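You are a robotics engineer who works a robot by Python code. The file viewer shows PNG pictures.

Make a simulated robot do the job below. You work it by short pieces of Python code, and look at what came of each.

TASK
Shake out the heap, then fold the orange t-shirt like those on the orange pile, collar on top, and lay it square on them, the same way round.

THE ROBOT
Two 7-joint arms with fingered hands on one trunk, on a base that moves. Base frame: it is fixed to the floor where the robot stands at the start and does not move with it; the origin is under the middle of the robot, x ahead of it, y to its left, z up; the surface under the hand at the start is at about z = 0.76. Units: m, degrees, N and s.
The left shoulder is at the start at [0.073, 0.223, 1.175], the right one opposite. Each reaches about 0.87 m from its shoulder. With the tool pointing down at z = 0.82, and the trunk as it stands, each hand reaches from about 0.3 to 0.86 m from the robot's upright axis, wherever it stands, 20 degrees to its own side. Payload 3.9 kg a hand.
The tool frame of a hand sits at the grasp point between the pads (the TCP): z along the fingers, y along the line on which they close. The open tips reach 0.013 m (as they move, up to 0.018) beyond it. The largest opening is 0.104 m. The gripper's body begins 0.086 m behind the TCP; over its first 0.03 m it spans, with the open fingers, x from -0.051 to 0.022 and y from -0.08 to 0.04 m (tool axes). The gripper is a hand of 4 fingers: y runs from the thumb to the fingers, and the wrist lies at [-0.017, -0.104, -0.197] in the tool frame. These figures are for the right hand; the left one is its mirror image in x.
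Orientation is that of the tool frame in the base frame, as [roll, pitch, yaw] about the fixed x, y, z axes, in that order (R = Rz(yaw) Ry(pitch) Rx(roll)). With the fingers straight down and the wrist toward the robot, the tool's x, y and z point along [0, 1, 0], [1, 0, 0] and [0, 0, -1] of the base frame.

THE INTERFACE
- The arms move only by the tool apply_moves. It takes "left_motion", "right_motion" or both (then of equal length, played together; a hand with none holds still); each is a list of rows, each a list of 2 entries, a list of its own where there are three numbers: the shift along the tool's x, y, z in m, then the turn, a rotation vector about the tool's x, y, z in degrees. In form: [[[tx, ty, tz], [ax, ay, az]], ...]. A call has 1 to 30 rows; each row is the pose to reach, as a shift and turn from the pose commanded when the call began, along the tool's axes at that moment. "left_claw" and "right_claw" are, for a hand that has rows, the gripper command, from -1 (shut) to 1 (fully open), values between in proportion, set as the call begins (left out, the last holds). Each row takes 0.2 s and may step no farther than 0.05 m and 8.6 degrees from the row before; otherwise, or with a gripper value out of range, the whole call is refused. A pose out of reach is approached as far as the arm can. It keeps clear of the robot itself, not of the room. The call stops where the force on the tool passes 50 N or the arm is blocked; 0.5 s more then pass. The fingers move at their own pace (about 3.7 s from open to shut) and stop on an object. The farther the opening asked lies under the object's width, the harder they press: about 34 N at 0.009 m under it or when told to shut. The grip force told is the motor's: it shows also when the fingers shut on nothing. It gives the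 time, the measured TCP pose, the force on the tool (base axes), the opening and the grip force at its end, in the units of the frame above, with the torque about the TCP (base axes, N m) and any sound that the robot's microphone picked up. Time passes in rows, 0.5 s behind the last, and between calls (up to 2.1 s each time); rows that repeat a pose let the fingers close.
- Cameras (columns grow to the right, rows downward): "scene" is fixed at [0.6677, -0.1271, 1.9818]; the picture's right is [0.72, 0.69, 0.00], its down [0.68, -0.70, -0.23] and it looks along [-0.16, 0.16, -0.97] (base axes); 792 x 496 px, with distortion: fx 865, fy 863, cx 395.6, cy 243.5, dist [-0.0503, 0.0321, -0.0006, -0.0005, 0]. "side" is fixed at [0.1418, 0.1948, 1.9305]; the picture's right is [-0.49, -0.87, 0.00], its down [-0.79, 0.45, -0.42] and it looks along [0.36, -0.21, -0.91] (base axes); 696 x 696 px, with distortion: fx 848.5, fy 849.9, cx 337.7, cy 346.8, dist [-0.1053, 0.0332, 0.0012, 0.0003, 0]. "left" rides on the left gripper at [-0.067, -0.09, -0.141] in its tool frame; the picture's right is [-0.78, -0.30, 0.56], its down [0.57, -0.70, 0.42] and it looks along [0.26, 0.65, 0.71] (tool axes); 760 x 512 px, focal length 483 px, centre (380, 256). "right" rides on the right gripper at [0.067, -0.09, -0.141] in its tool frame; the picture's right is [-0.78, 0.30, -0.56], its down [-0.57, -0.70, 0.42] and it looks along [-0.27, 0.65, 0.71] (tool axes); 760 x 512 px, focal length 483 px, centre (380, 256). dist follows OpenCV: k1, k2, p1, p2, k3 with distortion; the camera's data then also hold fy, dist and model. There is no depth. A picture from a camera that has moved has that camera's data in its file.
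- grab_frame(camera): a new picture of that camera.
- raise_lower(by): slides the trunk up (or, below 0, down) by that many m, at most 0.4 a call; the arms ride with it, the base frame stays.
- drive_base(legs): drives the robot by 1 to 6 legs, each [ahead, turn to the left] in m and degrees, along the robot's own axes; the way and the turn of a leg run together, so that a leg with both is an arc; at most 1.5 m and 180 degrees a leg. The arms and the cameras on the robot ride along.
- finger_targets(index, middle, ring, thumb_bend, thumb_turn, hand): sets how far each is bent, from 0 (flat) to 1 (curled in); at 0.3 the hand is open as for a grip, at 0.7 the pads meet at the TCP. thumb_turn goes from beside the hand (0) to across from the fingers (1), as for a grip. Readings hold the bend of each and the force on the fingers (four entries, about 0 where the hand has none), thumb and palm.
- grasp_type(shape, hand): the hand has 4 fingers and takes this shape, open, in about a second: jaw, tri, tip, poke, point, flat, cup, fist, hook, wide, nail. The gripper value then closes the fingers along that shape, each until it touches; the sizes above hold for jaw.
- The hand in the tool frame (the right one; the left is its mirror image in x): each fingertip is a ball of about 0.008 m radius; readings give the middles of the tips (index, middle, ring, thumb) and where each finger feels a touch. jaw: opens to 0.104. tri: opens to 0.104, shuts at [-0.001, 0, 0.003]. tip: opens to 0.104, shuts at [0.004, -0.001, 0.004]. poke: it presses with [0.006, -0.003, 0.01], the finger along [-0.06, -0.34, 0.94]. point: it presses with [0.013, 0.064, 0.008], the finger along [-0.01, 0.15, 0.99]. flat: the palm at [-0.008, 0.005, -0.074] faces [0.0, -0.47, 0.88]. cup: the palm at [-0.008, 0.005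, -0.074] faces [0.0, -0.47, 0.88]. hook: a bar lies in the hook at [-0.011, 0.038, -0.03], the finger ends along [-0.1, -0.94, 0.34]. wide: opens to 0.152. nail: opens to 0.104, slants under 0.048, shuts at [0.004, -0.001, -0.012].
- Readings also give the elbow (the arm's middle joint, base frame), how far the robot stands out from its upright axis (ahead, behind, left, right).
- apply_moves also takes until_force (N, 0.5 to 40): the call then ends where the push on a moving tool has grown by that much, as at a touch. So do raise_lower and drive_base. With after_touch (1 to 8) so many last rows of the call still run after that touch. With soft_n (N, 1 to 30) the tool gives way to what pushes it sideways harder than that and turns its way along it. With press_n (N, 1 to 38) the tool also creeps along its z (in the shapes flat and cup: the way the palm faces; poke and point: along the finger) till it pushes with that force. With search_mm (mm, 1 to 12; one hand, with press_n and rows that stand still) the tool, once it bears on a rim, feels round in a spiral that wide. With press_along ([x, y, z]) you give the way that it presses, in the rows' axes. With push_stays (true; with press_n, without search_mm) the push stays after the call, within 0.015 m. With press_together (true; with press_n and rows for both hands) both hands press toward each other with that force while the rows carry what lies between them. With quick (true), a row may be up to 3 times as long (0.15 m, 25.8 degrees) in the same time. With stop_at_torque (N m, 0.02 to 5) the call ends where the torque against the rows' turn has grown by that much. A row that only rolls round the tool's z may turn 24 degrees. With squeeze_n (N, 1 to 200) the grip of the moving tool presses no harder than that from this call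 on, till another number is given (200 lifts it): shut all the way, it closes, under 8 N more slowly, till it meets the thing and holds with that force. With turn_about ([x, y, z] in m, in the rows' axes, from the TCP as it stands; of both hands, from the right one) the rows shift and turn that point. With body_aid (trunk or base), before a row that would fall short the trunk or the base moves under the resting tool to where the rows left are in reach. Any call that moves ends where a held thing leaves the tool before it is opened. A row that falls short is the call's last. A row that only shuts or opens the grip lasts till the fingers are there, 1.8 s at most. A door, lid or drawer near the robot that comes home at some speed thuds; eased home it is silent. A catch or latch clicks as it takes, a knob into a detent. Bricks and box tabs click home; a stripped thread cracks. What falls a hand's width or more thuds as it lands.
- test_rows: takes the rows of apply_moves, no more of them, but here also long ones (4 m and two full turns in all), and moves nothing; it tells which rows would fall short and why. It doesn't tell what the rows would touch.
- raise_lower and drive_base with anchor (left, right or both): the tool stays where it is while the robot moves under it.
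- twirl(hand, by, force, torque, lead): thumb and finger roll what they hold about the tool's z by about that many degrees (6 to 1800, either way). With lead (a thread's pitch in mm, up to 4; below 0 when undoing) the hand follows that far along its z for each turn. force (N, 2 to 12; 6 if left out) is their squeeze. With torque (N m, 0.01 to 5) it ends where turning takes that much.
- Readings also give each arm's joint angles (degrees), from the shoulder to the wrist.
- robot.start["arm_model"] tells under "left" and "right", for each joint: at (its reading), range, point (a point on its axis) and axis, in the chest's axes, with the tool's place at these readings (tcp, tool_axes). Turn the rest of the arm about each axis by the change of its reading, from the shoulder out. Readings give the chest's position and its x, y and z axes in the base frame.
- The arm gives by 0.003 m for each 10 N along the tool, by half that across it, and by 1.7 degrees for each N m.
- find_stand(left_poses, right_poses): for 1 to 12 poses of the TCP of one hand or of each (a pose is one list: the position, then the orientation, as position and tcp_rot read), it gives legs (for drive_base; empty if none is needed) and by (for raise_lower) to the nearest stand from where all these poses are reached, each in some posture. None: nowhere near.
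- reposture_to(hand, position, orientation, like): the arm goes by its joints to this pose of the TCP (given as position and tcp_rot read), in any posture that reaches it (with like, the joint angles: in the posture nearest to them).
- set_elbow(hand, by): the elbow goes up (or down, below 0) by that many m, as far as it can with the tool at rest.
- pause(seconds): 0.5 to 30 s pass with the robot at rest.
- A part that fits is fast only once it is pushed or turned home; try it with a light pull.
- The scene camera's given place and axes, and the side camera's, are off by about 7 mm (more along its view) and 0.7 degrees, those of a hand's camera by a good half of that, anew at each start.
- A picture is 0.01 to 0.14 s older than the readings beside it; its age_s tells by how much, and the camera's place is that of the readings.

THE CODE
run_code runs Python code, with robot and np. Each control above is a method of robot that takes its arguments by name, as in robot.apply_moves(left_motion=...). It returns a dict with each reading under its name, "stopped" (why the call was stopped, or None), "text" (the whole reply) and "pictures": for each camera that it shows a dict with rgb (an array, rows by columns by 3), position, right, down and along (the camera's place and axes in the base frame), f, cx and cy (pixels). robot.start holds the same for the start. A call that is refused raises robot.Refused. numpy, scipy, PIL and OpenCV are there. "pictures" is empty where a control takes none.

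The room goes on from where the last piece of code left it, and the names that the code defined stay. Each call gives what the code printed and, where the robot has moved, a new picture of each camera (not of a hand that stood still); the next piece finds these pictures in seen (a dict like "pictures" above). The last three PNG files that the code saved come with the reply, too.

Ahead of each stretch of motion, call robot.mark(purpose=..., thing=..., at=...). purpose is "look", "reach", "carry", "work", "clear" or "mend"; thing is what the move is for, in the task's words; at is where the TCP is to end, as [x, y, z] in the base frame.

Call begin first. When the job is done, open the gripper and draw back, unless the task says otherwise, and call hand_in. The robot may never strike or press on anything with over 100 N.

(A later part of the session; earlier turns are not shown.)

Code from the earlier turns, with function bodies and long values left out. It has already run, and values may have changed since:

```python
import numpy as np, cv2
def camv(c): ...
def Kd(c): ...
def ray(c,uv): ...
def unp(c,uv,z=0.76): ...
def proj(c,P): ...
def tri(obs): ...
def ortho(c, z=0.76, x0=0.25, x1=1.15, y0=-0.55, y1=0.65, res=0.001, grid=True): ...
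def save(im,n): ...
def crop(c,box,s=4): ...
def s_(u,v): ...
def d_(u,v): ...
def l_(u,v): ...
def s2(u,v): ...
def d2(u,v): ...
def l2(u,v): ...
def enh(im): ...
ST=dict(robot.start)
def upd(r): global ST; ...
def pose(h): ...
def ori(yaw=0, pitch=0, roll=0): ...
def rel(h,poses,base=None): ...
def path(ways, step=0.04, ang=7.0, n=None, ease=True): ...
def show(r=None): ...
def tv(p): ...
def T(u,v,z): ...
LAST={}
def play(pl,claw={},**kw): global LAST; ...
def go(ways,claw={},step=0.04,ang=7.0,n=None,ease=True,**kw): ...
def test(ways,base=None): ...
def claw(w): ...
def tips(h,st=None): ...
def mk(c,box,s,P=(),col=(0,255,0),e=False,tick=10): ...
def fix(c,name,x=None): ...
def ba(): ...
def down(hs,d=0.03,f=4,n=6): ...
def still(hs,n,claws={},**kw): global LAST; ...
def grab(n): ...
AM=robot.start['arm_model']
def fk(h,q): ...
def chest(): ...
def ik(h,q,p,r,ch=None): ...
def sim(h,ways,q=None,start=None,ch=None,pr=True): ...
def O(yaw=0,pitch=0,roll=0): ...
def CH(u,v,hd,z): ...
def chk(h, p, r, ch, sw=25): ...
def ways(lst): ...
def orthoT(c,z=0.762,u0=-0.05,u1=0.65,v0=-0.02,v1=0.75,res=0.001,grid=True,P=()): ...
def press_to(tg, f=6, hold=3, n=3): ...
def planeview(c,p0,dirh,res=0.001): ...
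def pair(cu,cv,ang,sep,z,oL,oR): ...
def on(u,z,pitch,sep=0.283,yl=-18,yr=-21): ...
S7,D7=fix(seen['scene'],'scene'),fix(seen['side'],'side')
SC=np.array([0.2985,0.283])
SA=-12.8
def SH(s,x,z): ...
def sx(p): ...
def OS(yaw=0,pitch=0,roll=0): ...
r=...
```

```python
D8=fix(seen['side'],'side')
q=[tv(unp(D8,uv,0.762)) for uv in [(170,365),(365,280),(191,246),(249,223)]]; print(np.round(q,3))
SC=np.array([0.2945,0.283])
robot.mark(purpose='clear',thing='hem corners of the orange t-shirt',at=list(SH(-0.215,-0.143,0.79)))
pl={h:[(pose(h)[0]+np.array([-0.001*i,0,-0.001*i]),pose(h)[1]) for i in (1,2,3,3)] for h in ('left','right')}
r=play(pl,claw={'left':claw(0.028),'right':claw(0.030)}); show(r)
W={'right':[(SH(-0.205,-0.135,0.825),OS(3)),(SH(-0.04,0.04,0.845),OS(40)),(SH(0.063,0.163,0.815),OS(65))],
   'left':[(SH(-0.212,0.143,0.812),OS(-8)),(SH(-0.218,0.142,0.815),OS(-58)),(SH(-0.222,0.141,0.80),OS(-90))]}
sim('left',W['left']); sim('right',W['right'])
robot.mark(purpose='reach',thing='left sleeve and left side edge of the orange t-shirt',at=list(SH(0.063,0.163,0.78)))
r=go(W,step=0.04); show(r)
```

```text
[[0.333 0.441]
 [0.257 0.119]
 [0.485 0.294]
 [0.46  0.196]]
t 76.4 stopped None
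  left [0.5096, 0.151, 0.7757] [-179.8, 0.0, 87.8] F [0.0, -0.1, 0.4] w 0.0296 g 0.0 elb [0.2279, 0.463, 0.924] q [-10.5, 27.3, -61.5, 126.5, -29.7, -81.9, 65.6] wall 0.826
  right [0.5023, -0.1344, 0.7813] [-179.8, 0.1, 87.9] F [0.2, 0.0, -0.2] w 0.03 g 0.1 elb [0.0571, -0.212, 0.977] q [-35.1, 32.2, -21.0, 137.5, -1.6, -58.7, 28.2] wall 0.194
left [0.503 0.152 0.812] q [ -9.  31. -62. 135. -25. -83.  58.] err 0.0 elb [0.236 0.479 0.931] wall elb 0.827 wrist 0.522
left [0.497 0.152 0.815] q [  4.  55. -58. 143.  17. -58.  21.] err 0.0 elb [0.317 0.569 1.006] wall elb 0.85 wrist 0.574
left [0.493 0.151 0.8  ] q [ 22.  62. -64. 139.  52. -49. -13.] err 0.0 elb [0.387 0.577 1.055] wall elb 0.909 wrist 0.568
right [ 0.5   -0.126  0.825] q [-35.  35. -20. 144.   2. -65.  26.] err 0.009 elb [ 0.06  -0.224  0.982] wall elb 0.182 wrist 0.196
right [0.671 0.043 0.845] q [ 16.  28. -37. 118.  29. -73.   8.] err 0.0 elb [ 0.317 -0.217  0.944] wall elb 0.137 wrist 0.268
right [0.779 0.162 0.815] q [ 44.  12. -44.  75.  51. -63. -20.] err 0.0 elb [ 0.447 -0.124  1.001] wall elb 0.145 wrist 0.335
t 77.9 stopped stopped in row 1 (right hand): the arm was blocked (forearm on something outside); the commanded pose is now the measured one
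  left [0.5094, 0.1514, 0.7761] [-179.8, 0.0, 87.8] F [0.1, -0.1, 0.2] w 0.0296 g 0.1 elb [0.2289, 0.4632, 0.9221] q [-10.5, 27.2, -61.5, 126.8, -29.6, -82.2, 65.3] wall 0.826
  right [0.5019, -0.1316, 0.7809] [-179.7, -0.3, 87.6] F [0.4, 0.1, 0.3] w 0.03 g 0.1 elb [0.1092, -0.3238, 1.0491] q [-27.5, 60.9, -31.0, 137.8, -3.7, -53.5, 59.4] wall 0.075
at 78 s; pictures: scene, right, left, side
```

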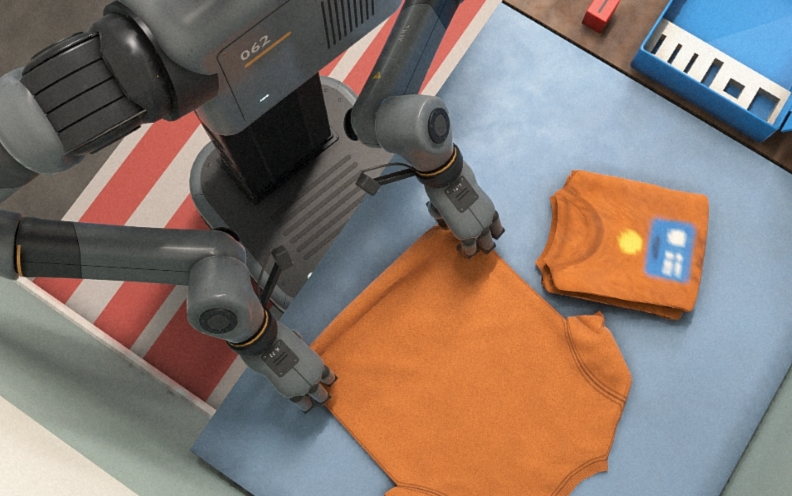

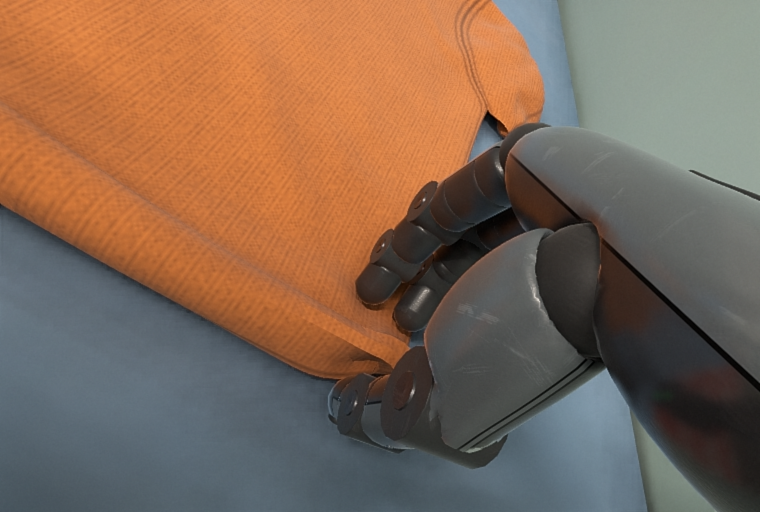

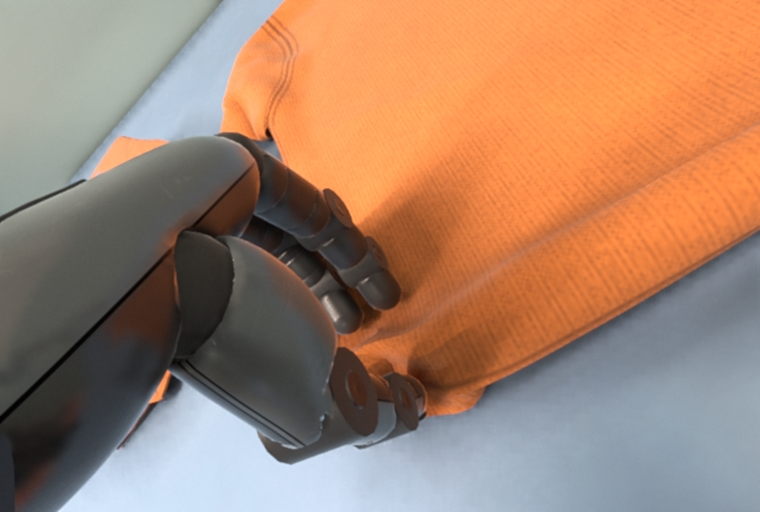

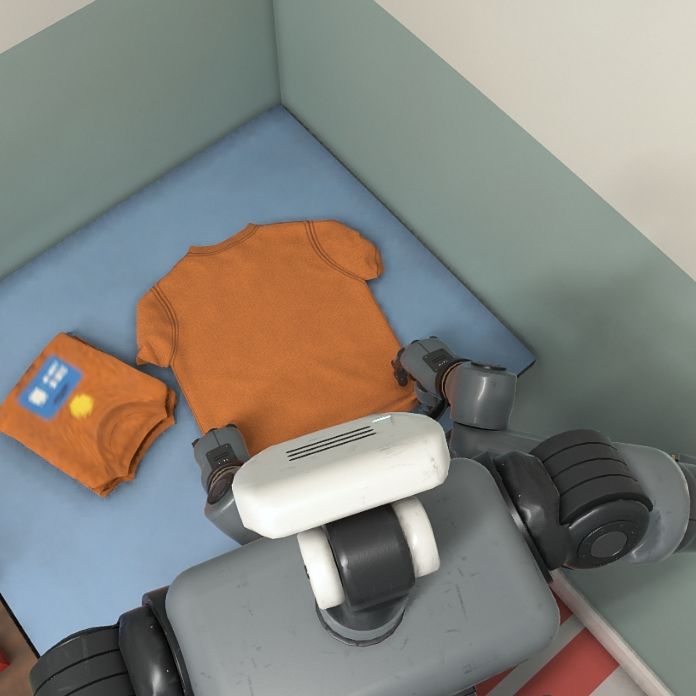

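```python
print(LAST['text'][:700])
robot.mark(purpose='mend',thing='right elbow, off the wall',at=list(ST['right_position']))
r=upd(robot.set_elbow(hand='right',by=-0.08)); show(r); print(r['text'][:200])
```

```text
time_s: 77.9
left_position: [0.5094, 0.1514, 0.7761]
left_tcp_rot: [-179.8, 0.0, 87.8]
left_contact_force: [0.1, -0.1, 0.2]
left_wrist_torque: [0.02, 0.03, 0.01]
left_gripper_width: 0.0296
left_gripper_force: 0.1
left_shape: jaw
left_bend: [0.59, 0.59, 0.59, 0.58, 1.0]
left_finger forces: [0.0, 0.1, 0.0, 0.0, 0.0, 0.1]
left_fingertips: [[-0.0088, 0.0205, 0.0036], [0.0116, 0.0217, 0.0039], [0.0305, 0.0224, 0.0006], [0.0003, -0.0235, 0.0033]]
left_joint angles: [-10.5, 27.2, -61.5, 126.8, -29.6, -82.2, 65.3]
left_elbow: [0.2289, 0.4632, 0.9221]
right_position: [0.5019, -0.1316, 0.7809]
right_tcp_rot: [-179.7, -0.3, 87.6]
right_contact_force: [0.4, 0.1, 0.3]
right_wrist_torque: [-0.01, 0.05, 0.
t 79.4 stopped None
  left [0.5095, 0.1503, 0.7761] [-179.8, 0.0, 87.8] F [0.0, -0.1, 0.1] w 0.0296 g 0.1 elb [0.2289, 0.4632, 0.9221] q [-10.5, 27.2, -61.5, 126.8, -29.6, -82.2, 65.3] wall 0.826
  right [0.5012, -0.1325, 0.78] [-179.5, -0.5, 87.7] F [0.3, -0.1, 0.0] w 0.03 g 0.0 elb [0.0561, -0.207, 0.9729] q [-35.1, 31.2, -20.9, 137.8, -1.2, -59.5, 27.6] wall 0.199
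time_s: 79.4
left_position: [0.5095, 0.1503, 0.7761]
left_tcp_rot: [-179.8, 0.0, 87.8]
left_contact_force: [0.0, -0.1, 0.1]
left_wrist_torque: [0.02, 0.0, 0.0]
left_gripper_width: 0.0296
left_gripper_
at 79 s; pictures: scene, side
```

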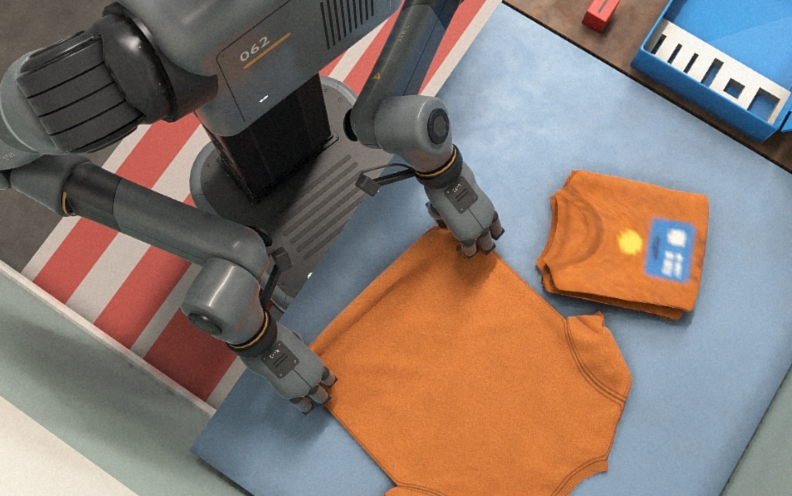

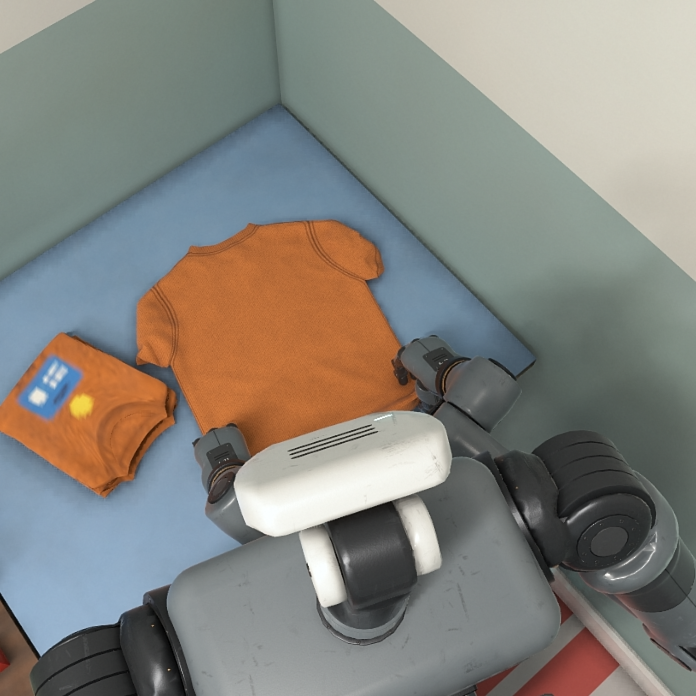

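```python
def audit(pl,dz=0.0,pr=True):
    ok=True; cp,cr=chest(); ch=(cp+np.array([0,0,dz]),cr); links={}
    for h,w in pl.items():
        q=np.array(ST[h+'_joint angles'],float); rg=np.array(AM[h]['range']); mm=np.full(7,999.); mw=mr=9; me=0; ez=9; L=[]
        for p,r in w:
            q,e,pts=ik(h,q,p,r,ch); mm=np.minimum(mm,np.minimum(q-rg[:,0],rg[:,1]-q)); mw=min(mw,tv(pts[3])[1]); mr=min(mr,tv(pts[5])[1]); me=max(me,e); ez=min(ez,pts[3][2]); L.append((pts,p,r))
        links[h]=L
        if pr: print(h,'rows',len(w),'margins',mm.round(0),'err',round(me,4),'elbow-wall',round(mw,3),'wrist-wall',round(mr,3),'elbow z',round(ez,3),'end q',q.round(0))
        if mm.min()<4 or me>0.001 or mw<0.135 or mr<0.115: ok=False
    def balls(h,pts,p,r):
        sg=1 if h=='right' else -1; B=[]
        for t in np.linspace(0,1,7): B.append((pts[3]+t*(pts[5]-pts[3]),0.05))
        B.append((pts[5],0.075)); B.append((p+r.apply([sg*0.067,-0.09,-0.141]),0.025))
        for loc,rad in (([-sg*0.012,-0.06,-0.14],0.045),([-sg*0.012,-0.01,-0.09],0.045),([-sg*0.012,0.025,-0.045],0.035),([0,-0.035,-0.04],0.02),([-sg*0.01,0,0],0.02)): B.append((p+r.apply(loc),rad))
        return B
    N=len(next(iter(pl.values())))
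    for h in ('left','right'):
        if h not in links:
            p,r=pose(h); p=p+np.array([0,0,dz]); links[h]=[(ch[1].apply(fk(h,ST[h+'_joint angles'])[2])+ch[0],p,r)]*N
    g=min(np.linalg.norm(a-b)-ra-rb for i in range(N) for a,ra in balls('left',*links['left'][i]) for b,rb in balls('right',*links['right'][i]))
    if pr: print('arm gap',round(g,3),'ok',ok)
    return ok
def safe(pl):
    if not audit(pl): return False
    if len(next(iter(pl.values())))<=30:
        t=robot.test_rows(**{h+'_motion':rel(h,w) for h,w in pl.items()})['text']
        if not t.startswith('every row is in reach'): print(t); return False
    return True
def sgo(W,claw={},step=0.04,ang=7.0,n=None,ease=True,**kw):
    pl=path(W,step,ang,n,ease)
    if not safe(pl): raise RuntimeError('not safe')
    r=play(pl,claw,**kw); show(r); return r
W={'right':[(SH(-0.14,-0.11,0.835),OS(3)),(SH(0.0,0.02,0.84),OS(25)),(SH(0.063,0.163,0.815),OS(60))],
   'left':[(SH(-0.212,0.143,0.818),OS(-20)),(SH(-0.218,0.142,0.812),OS(-58)),(SH(-0.222,0.141,0.80),OS(-90))]}
sv={h:list(ST[h+'_position']) for h in ('left','right')}
for h in sv: ST[h+'_position']=list(np.array(sv[h])+[0,0,0.045])
audit(path(W),dz=0.045)
for h in sv: ST[h+'_position']=sv[h]
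```

```text
right rows 16 margins [ 33.  32. 102.   7. 118.  46. 144.] err 0.0 elbow-wall 0.164 wrist-wall 0.196 elbow z 0.967 end q [ 41.   9. -45.  71.  46. -57. -17.]
left rows 16 margins [ 56.  52.  70.   9. 117.  35. 109.] err 0.0 elbow-wall 0.833 wrist-wall 0.512 elbow z 0.971 end q [ 29.  63. -77. 132.  47. -39. -10.]
arm gap 0.103 ok True
at 79 s; pictures: none, as the robot has not moved
```

```python
robot.mark(purpose='reach',thing='left sleeve and left side edge of the orange t-shirt',at=list(SH(0.063,0.163,0.78)))
r=upd(robot.raise_lower(by=0.045)); show(r)
W={'right':[(SH(-0.13,-0.11,0.832),OS(3)),(SH(0.0,0.02,0.838),OS(25)),(SH(0.063,0.163,0.815),OS(60))],
   'left':[(SH(-0.212,0.143,0.818),OS(-20)),(SH(-0.218,0.142,0.815),OS(-58)),(SH(-0.222,0.141,0.81),OS(-90))]}
r=sgo(W)
```

```text
t 80.6 stopped None
  left [0.5096, 0.1508, 0.8207] [-179.7, 0.0, 87.8] F [0.3, 0.2, 0.0] w 0.0296 g 0.1 elb [0.2291, 0.462, 0.9658] q [-10.6, 27.1, -61.4, 126.9, -29.6, -82.2, 65.3] wall 0.824
  right [0.5013, -0.1322, 0.8251] [-179.5, -0.5, 87.7] F [0.2, 0.1, 0.1] w 0.03 g 0.1 elb [0.056, -0.206, 1.0172] q [-35.2, 30.8, -20.8, 137.8, -1.1, -59.6, 27.2] wall 0.2
right rows 16 margins [ 34.  32. 102.   7. 118.  46. 145.] err 0.0 elbow-wall 0.166 wrist-wall 0.195 elbow z 0.966 end q [ 41.   9. -45.  71.  46. -57. -18.]
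left rows 16 margins [ 56.  52.  72.   8. 116.  35. 109.] err 0.0 elbow-wall 0.833 wrist-wall 0.513 elbow z 0.97 end q [ 29.  63. -75. 134.  48. -41. -10.]
arm gap 0.101 ok True
t 84.3 stopped None
  left [0.4927, 0.1511, 0.8097] [180.0, -0.1, -2.1] F [0.3, 0.2, 0.4] w 0.0296 g 0.1 elb [0.4048, 0.5731, 1.1081] q [28.3, 63.0, -74.6, 134.0, 48.1, -41.0, -10.3] wall 0.901
  right [0.78, 0.162, 0.8161] [180.0, 0.5, 147.9] F [-0.1, 0.2, 0.2] w 0.03 g 0.1 elb [0.4419, -0.124, 1.0381] q [43.3, 12.0, -48.8, 71.7, 48.6, -54.8, -14.7] wall 0.209
at 84 s; pictures: scene, right, left, side
```

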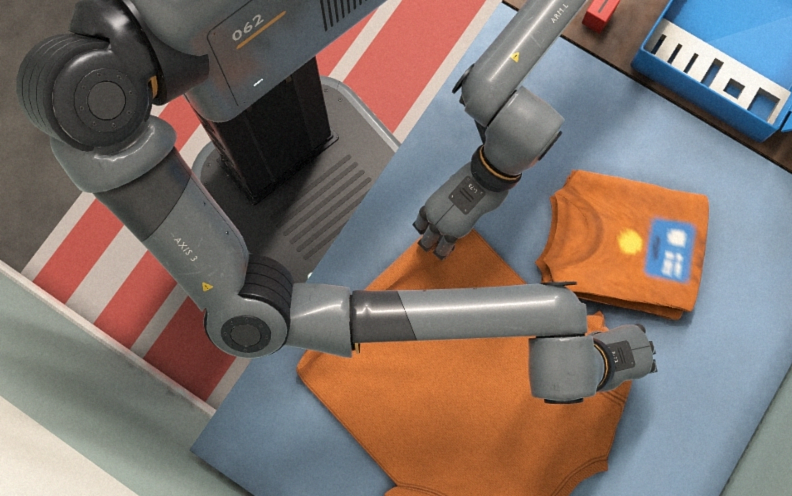

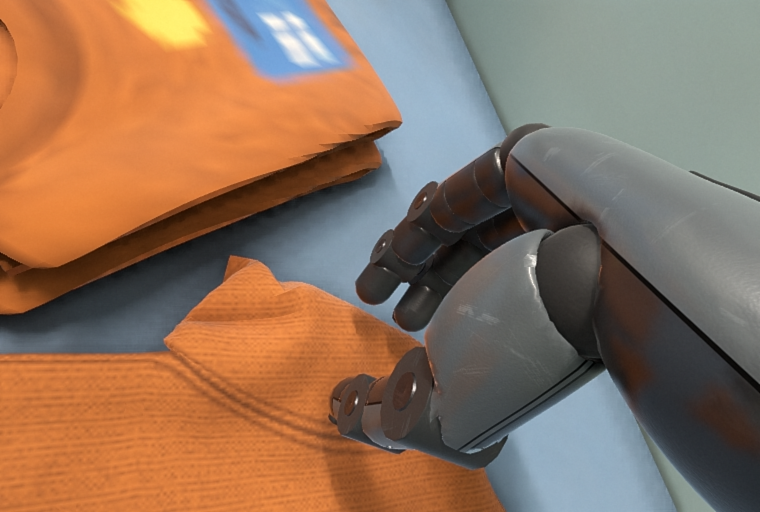

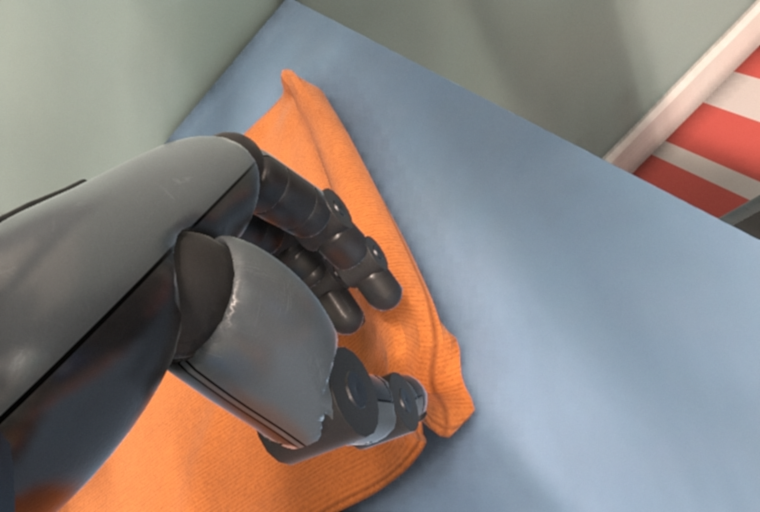

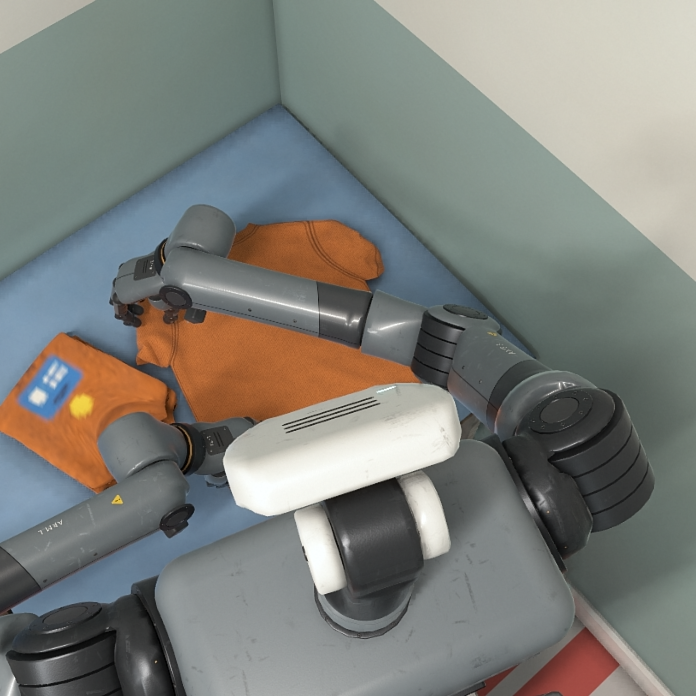

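```python
def orthoS(c,z=0.762,s0=-0.3,s1=0.24,x0=-0.26,x1=0.26,res=0.0007,P=(),g=0.05):
    ss=np.arange(s1,s0,-res); xs=np.arange(x1,x0,-res); Sg,Xg=np.meshgrid(ss,xs,indexing='ij')
    o=SH(0,0,z); ea=SH(1,0,z)-o; en=SH(0,1,z)-o
    Pp=(o+Sg[...,None]*ea+Xg[...,None]*en).reshape(-1,3)
    uv=proj(c,Pp).reshape(Sg.shape+(2,)).astype(np.float32)
    p,R=camv(c); q=(Pp-p)@R.T
    bad=((q[:,2]<0.02)|(np.hypot(q[:,0],q[:,1])>1.3*q[:,2])).reshape(Sg.shape)
    im=cv2.remap(np.ascontiguousarray(c['rgb']),uv[...,0],uv[...,1],cv2.INTER_CUBIC); im[bad]=0
    ov=im.copy(); uu=np.arange(np.ceil(s0/g)*g,s1,g); vv=np.arange(np.ceil(x0/g)*g,x1,g)
    for x in uu: r=int(round((s1-x)/res)); cv2.line(ov,(0,r),(im.shape[1],r),(255,255,255),1)
    for y in vv: cc=int(round((x1-y)/res)); cv2.line(ov,(cc,0),(cc,im.shape[0]),(255,255,255),1)
    im=cv2.addWeighted(im,0.78,ov,0.22,0)
    for x in uu: r=int(round((s1-x)/res)); cv2.putText(im,'%.2f'%x,(2,r-2),0,0.4,(255,255,0),1)
    for y in vv: cc=int(round((x1-y)/res)); cv2.putText(im,'%.2f'%y,(cc+1,12),0,0.4,(255,255,0),1)
    for p in P: cv2.circle(im,(int(round((x1-p[1])/res)),int(round((s1-p[0])/res))),3,(0,255,0),-1)
    return im
L9,R9,S9=fix(seen['left'],'left'),fix(seen['right'],'right'),fix(seen['scene'],'scene')
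save(enh(mk(L9,(250,50,520,512),2.4,tick=20)),'t.png')
save(np.vstack([orthoS(c,0.762,-0.28,-0.12,-0.2,0.2,0.0003,[sx(t) for t in tips('left')],0.02) for c in (L9,S9)]),'o.png')
save(orthoS(R9,0.768,-0.05,0.17,0.08,0.28,0.0003,[sx(t) for t in tips('right')],0.02),'p.png')
```

```text
at 84 s; pictures: t.png, o.png, p.png
```

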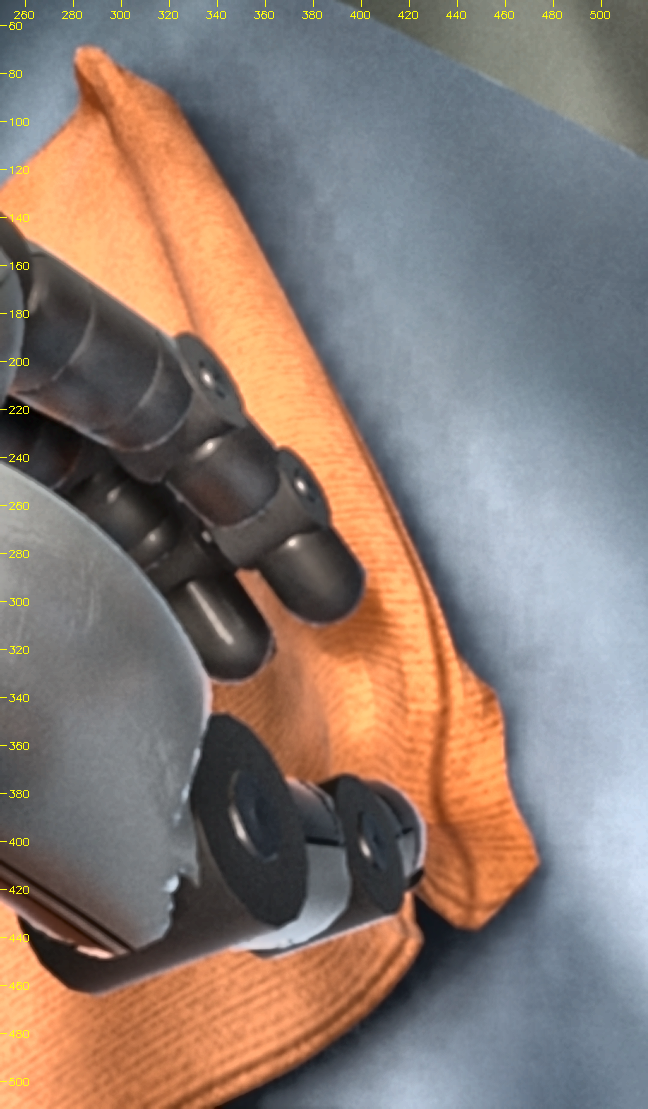

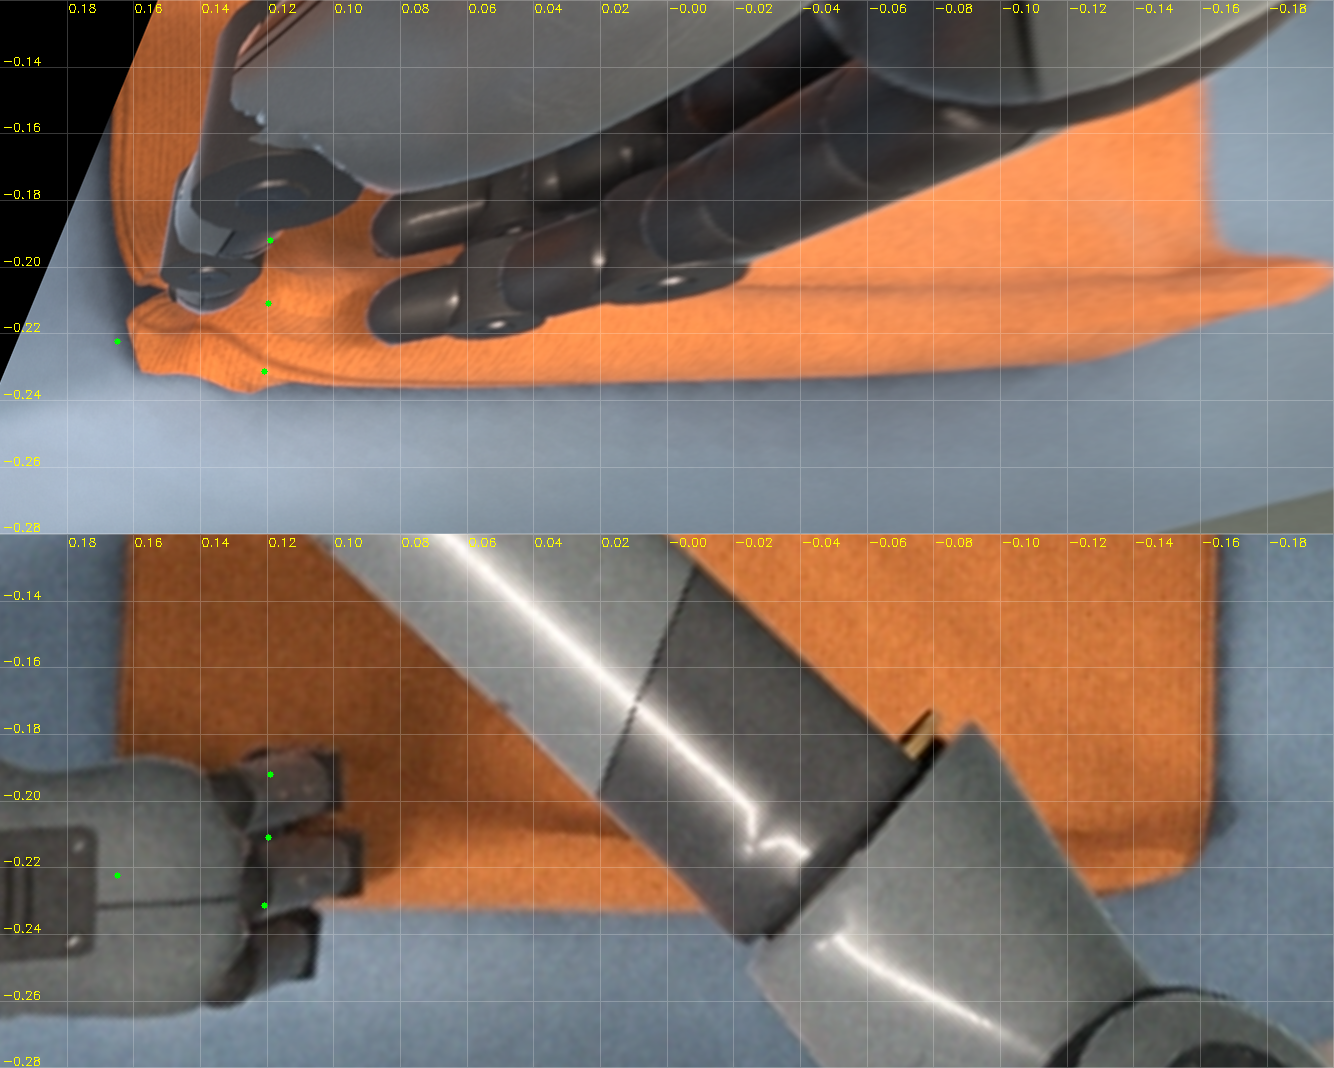

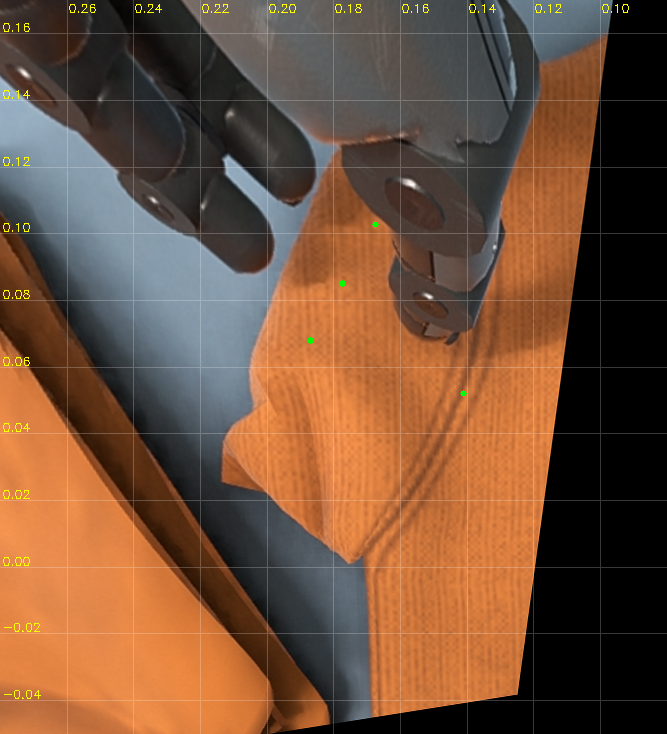

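```python
D9=fix(seen['side'],'side')
a=mk(D9,(95,250,205,360),7,tips('right')); b=mk(S9,(390,170,500,280),7,tips('left'))
save(np.hstack([a,b]),'t.png')
save(mk(R9,(300,200,520,480),3,tips('right')),'u.png')
for nm,uvr,uvd in (('armpit',(166,347),(170,365)),('tip',(231,256),(135.5,362)),('pile far right',(402,123),(62,332.5))):
    for z in (0.758,0.765,0.775,0.787): print(nm,z,sx(unp(R9,uvr,z)).round(3),sx(unp(D9,uvd,z)).round(3))
```

```text
armpit 0.758 [0.004 0.175] [0.005 0.163]
armpit 0.765 [0.003 0.173] [0.001 0.163]
armpit 0.775 [0.001 0.17 ] [-0.004  0.163]
armpit 0.787 [-0.002  0.167] [-0.01   0.163]
tip 0.758 [0.03  0.218] [0.033 0.208]
tip 0.765 [0.027 0.215] [0.03  0.208]
tip 0.775 [0.024 0.209] [0.025 0.208]
tip 0.787 [0.019 0.203] [0.018 0.207]
pile far right 0.758 [0.152 0.342] [0.133 0.294]
pile far right 0.765 [0.145 0.334] [0.129 0.293]
pile far right 0.775 [0.135 0.322] [0.123 0.292]
pile far right 0.787 [0.123 0.308] [0.115 0.291]
at 84 s; pictures: t.png, u.png
```

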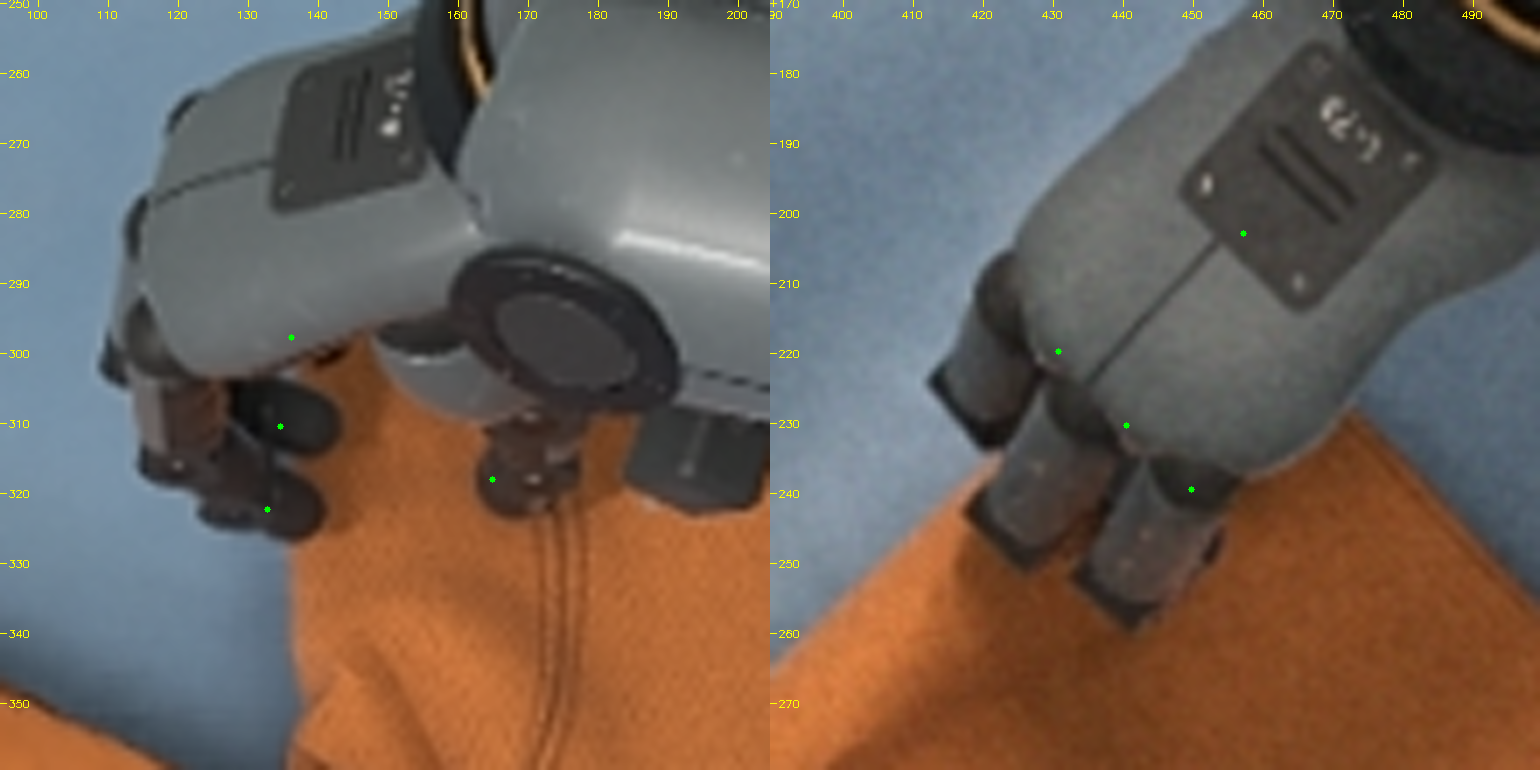

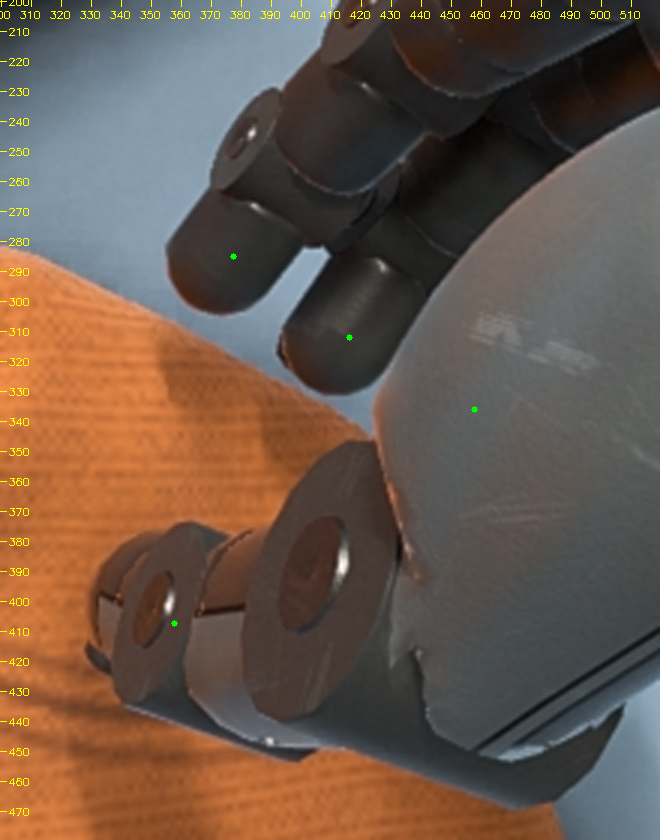

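```python
def pinch(sh,f=6,n=5):
    # close while the TCP drifts along tool y, so that the inner tips stand still on the cloth
    a={}
    for h,d in sh.items():
        a[h+'_motion']=[[[0,d*min(1,(i+1)/n),0],[0,0,0]] for i in range(n+2)]; a[h+'_claw']=-1
    global LAST
    LAST=upd(robot.apply_moves(**a,press_n=f)); show(LAST); return LAST
r=sgo({'right':[(SH(0.062,0.172,0.790),OS(62))],'left':[(SH(-0.213,0.144,0.779),OS(-90))]},n=3,ease=False)
r=still(['left','right'],4,press_n=6); show(r)
if min(ST['left_contact_force'][2],ST['right_contact_force'][2])<4: r=still(['left','right'],2,press_n=6); show(r)
r=pinch({'left':0.014,'right':-0.015})
print(sx(ST['left_position']),sx(ST['right_position']),ST['left_fingertips'],ST['right_fingertips'])
```

```text
right rows 3 margins [110.  32.  97.  63. 113.  61. 153.] err 0.0 elbow-wall 0.214 wrist-wall 0.343 elbow z 1.038 end q [ 44.   9. -50.  65.  51. -52. -19.]
left rows 3 margins [ 94.  83.  71.  12. 115.  75. 158.] err 0.0 elbow-wall 0.894 wrist-wall 0.568 elbow z 1.097 end q [ 28.  60. -76. 128.  49. -38. -14.]
arm gap 0.105 ok True
t 85.2 stopped None
  left [0.5034, 0.1535, 0.7797] [179.9, 0.0, -2.0] F [0.2, -0.2, 0.3] w 0.0296 g 0.1 elb [0.406, 0.5661, 1.097] q [28.1, 60.4, -76.0, 128.2, 48.9, -38.2, -13.5] wall 0.894
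  right [0.779, 0.1711, 0.7897] [179.9, 0.0, 149.5] F [0.2, 0.2, 0.0] w 0.03 g 0.1 elb [0.4429, -0.109, 1.0379] q [43.9, 9.3, -49.8, 65.5, 50.9, -51.6, -19.1] wall 0.224
t 86.5 stopped None
  left [0.5027, 0.1529, 0.7711] [179.9, -0.1, -2.0] F [0.1, 0.3, 2.2] w 0.0293 g 0.0 elb [0.4051, 0.564, 1.0919] q [27.6, 59.5, -76.5, 126.8, 48.3, -37.6, -14.0] wall 0.892
  right [0.7782, 0.1712, 0.7813] [-180.0, -0.1, 149.5] F [0.0, -0.2, 2.0] w 0.03 g 0.0 elb [0.443, -0.106, 1.038] q [43.9, 8.7, -50.1, 63.7, 51.2, -50.5, -20.0] wall 0.227
t 87.5 stopped None
  left [0.5025, 0.1524, 0.7704] [179.8, -0.2, -2.0] F [0.5, 0.7, 4.7] w 0.0281 g 0.1 elb [0.4049, 0.5631, 1.0918] q [27.5, 59.4, -76.5, 126.6, 48.2, -37.4, -14.1] wall 0.891
  right [0.7778, 0.1714, 0.7809] [180.0, 0.0, 149.4] F [0.3, -0.3, 5.0] w 0.0277 g 0.0 elb [0.4432, -0.105, 1.0379] q [43.9, 8.5, -50.2, 63.5, 51.1, -50.5, -19.9] wall 0.228
t 89.5 stopped None
  left [0.5016, 0.1373, 0.7702] [179.8, -0.2, -2.1] F [0.2, -1.0, 5.6] w 0.0 g 33.8 elb [0.4089, 0.5539, 1.0819] q [27.8, 56.7, -76.6, 125.6, 46.7, -38.8, -12.5] wall 0.881
  right [0.7704, 0.1584, 0.7806] [179.9, 0.1, 149.5] F [-0.6, 0.4, 6.3] w 0.0 g 33.4 elb [0.4351, -0.1201, 1.0309] q [41.6, 11.1, -49.8, 67.8, 50.4, -51.3, -19.6] wall 0.214
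[-0.21306272  0.1278202 ] [0.05478357 0.15875586] [[-0.0077, 0.0039, 0.0032], [0.0108, 0.0041, 0.0039], [0.0299, 0.001, 0.0005], [0.0009, -0.0131, 0.0026]] [[0.0069, 0.0042, 0.0047], [-0.0112, 0.006, 0.0045], [-0.0298, -0.0003, 0.0004], [-0.0017, -0.0099, 0.0027]]
at 90 s; pictures: scene, right, left, side
```

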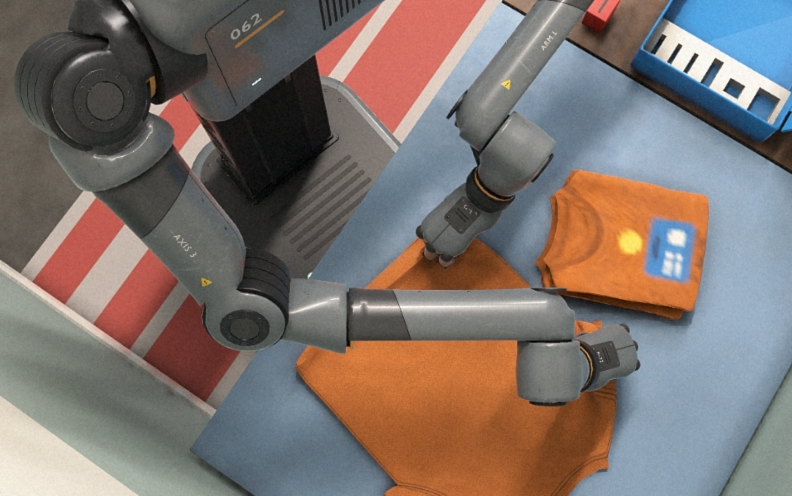

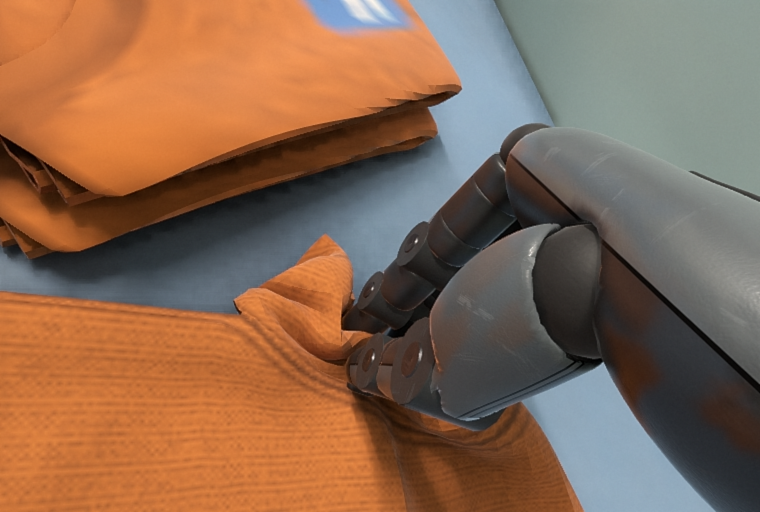

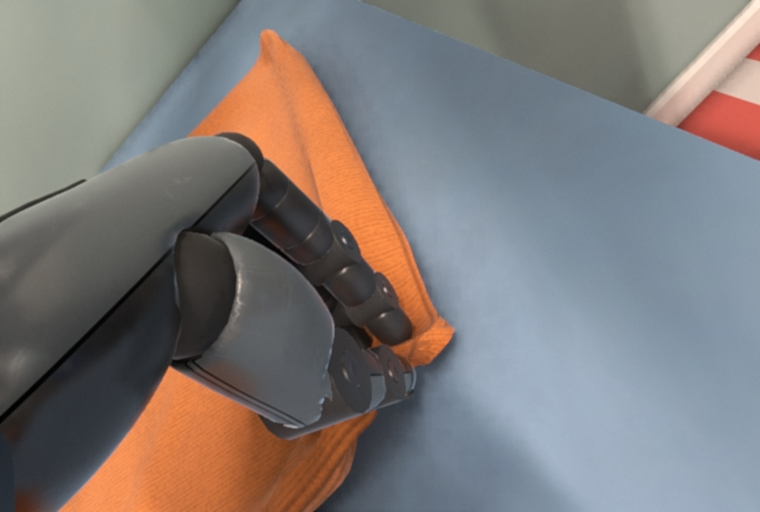

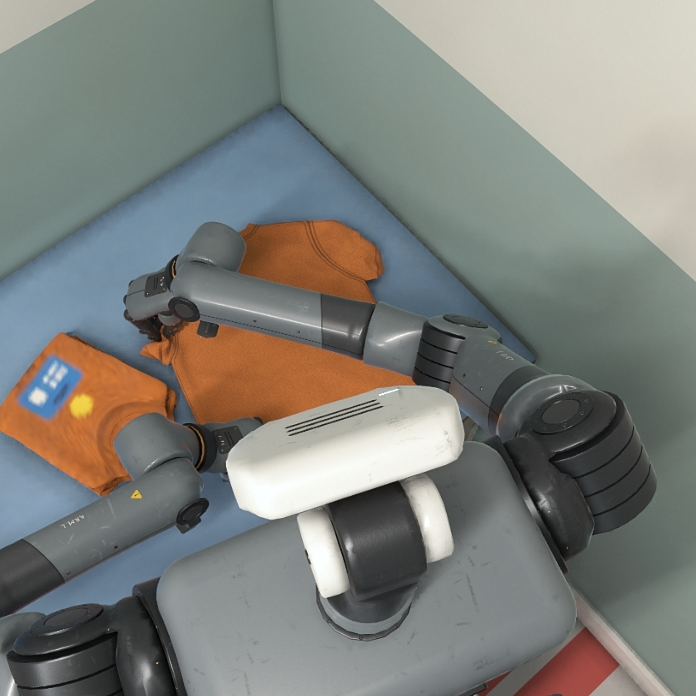

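```python
W={'right':[(SH(0.055,0.143,0.812),OS(62,3)),(SH(0.055,0.108,0.842),OS(62,12)),(SH(0.055,0.066,0.832),OS(62,22)),(SH(0.055,0.036,0.803),OS(62,28))],
   'left':[(SH(-0.213,0.119,0.792),OS(-90,-2)),(SH(-0.213,0.096,0.812),OS(-90,-8)),(SH(-0.213,0.072,0.806),OS(-90,-15)),(SH(-0.213,0.055,0.788),OS(-90,-20))]}
robot.mark(purpose='work',thing='the orange t-shirt: fold its left side in',at=list(W['right'][-1][0]))
r=sgo(W,step=0.018,ang=4)
```

```text
right rows 11 margins [ 89.  35.  98.  56.  76.  62. 111.] err 0.0 elbow-wall 0.133 wrist-wall 0.155 elbow z 1.003 end q [ 23.  27. -30.  82.  88. -43. -61.]
left rows 11 margins [ 94.  56.  66.  15. 117.  46. 161.] err 0.0 elbow-wall 0.758 wrist-wall 0.41 elbow z 1.051 end q [ 41.  33. -81. 117.  43. -69.   5.]
arm gap 0.089 ok False
Traceback (most recent call last):
  File "code47", line 5, in <module>
    r=sgo(W,step=0.018,ang=4)
  File "code42", line 32, in sgo
    if not safe(pl): raise RuntimeError('not safe')
                     ^^^^^^^^^^^^^^^^^^^^^^^^^^^^^^
RuntimeError: not safe
at 90 s; pictures: none, as the robot has not moved
```

```python
W['right']=[(SH(0.055,0.143,0.812),OS(62,2)),(SH(0.055,0.108,0.842),OS(61,8)),(SH(0.055,0.066,0.832),OS(59,15)),(SH(0.055,0.036,0.802),OS(57,20))]
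r=sgo(W,step=0.018,ang=4)
```

```text
right rows 11 margins [ 90.  35.  98.  55.  94.  61. 132.] err 0.0 elbow-wall 0.133 wrist-wall 0.179 elbow z 1.006 end q [ 24.  28. -35.  87.  70. -41. -40.]
left rows 11 margins [ 94.  56.  66.  15. 117.  46. 161.] err 0.0 elbow-wall 0.758 wrist-wall 0.41 elbow z 1.051 end q [ 41.  33. -81. 117.  43. -69.   5.]
arm gap 0.079 ok False
Traceback (most recent call last):
  File "code48", line 3, in <module>
    r=sgo(W,step=0.018,ang=4)
  File "code42", line 32, in sgo
    if not safe(pl): raise RuntimeError('not safe')
                     ^^^^^^^^^^^^^^^^^^^^^^^^^^^^^^
RuntimeError: not safe
at 90 s; pictures: none, as the robot has not moved
```

```python
pl=path(W,0.018,4)
t=robot.test_rows(**{h+'_motion':rel(h,w) for h,w in pl.items()})['text']; print(t[:60])
if t.startswith('every row is in reach'):
    r=play(pl); show(r)
```

```text
every row is in reach
left fingertips at the last pose, as n
t 92.4 stopped None
  left [0.4995, 0.0664, 0.7856] [-159.9, 0.0, -2.1] F [0.1, -0.3, 1.2] w 0.0 g 34.0 elb [0.475, 0.442, 1.0501] q [41.0, 33.2, -81.5, 116.6, 42.5, -69.2, 4.9] wall 0.759
  right [0.7669, 0.0354, 0.7985] [160.2, -0.4, 145.0] F [0.0, -0.1, 0.1] w 0.0 g 33.7 elb [0.3559, -0.2169, 1.0051] q [24.1, 28.2, -34.8, 85.8, 70.4, -41.3, -41.0] wall 0.134
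at 92 s; pictures: scene, right, left, side
```

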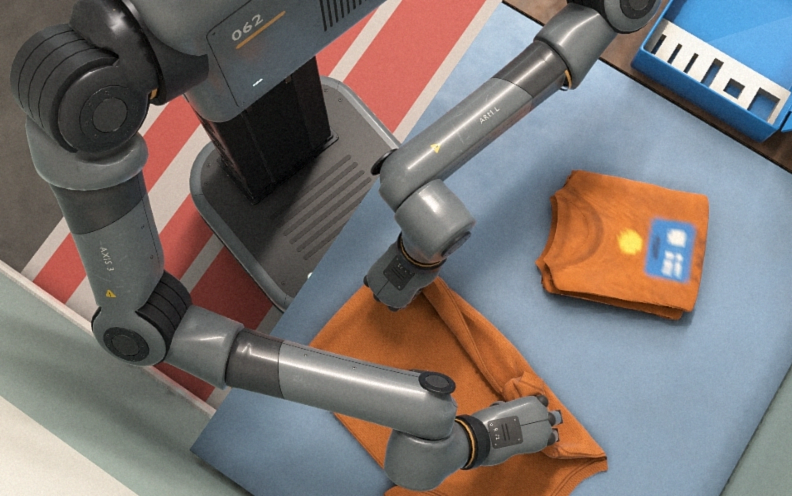

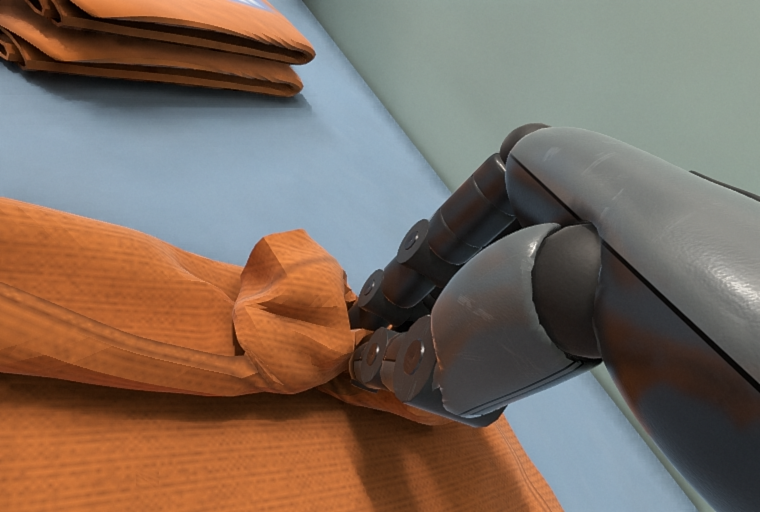

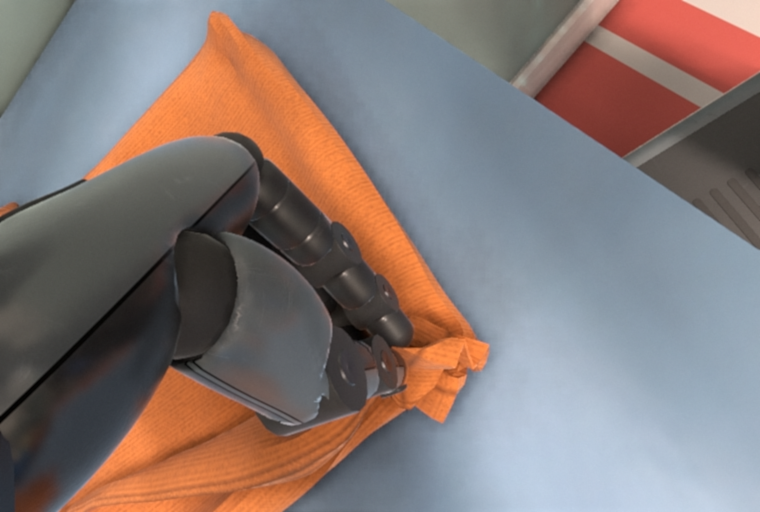

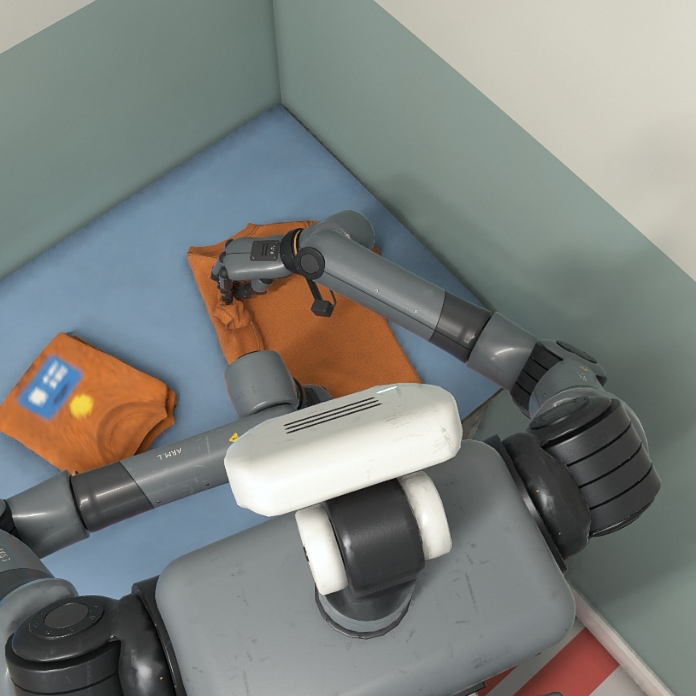

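```python
def views(z=0.765,s0=-0.28,s1=0.22,x0=-0.24,x1=0.2,res=0.0006,names=('scene','side'),g=0.05,P=None):
    P=[sx(t) for h in ('left','right') for t in tips(h)] if P is None else P
    return np.hstack([orthoS(grab(n),z,s0,s1,x0,x1,res,P,g) for n in names])
save(views(),'o.png')
save(views(0.765,-0.28,0.2,-0.04,0.16,0.0005,('scene','side','right','left'),0.02),'p.png')
```

```text
at 92 s; pictures: o.png, p.png
```

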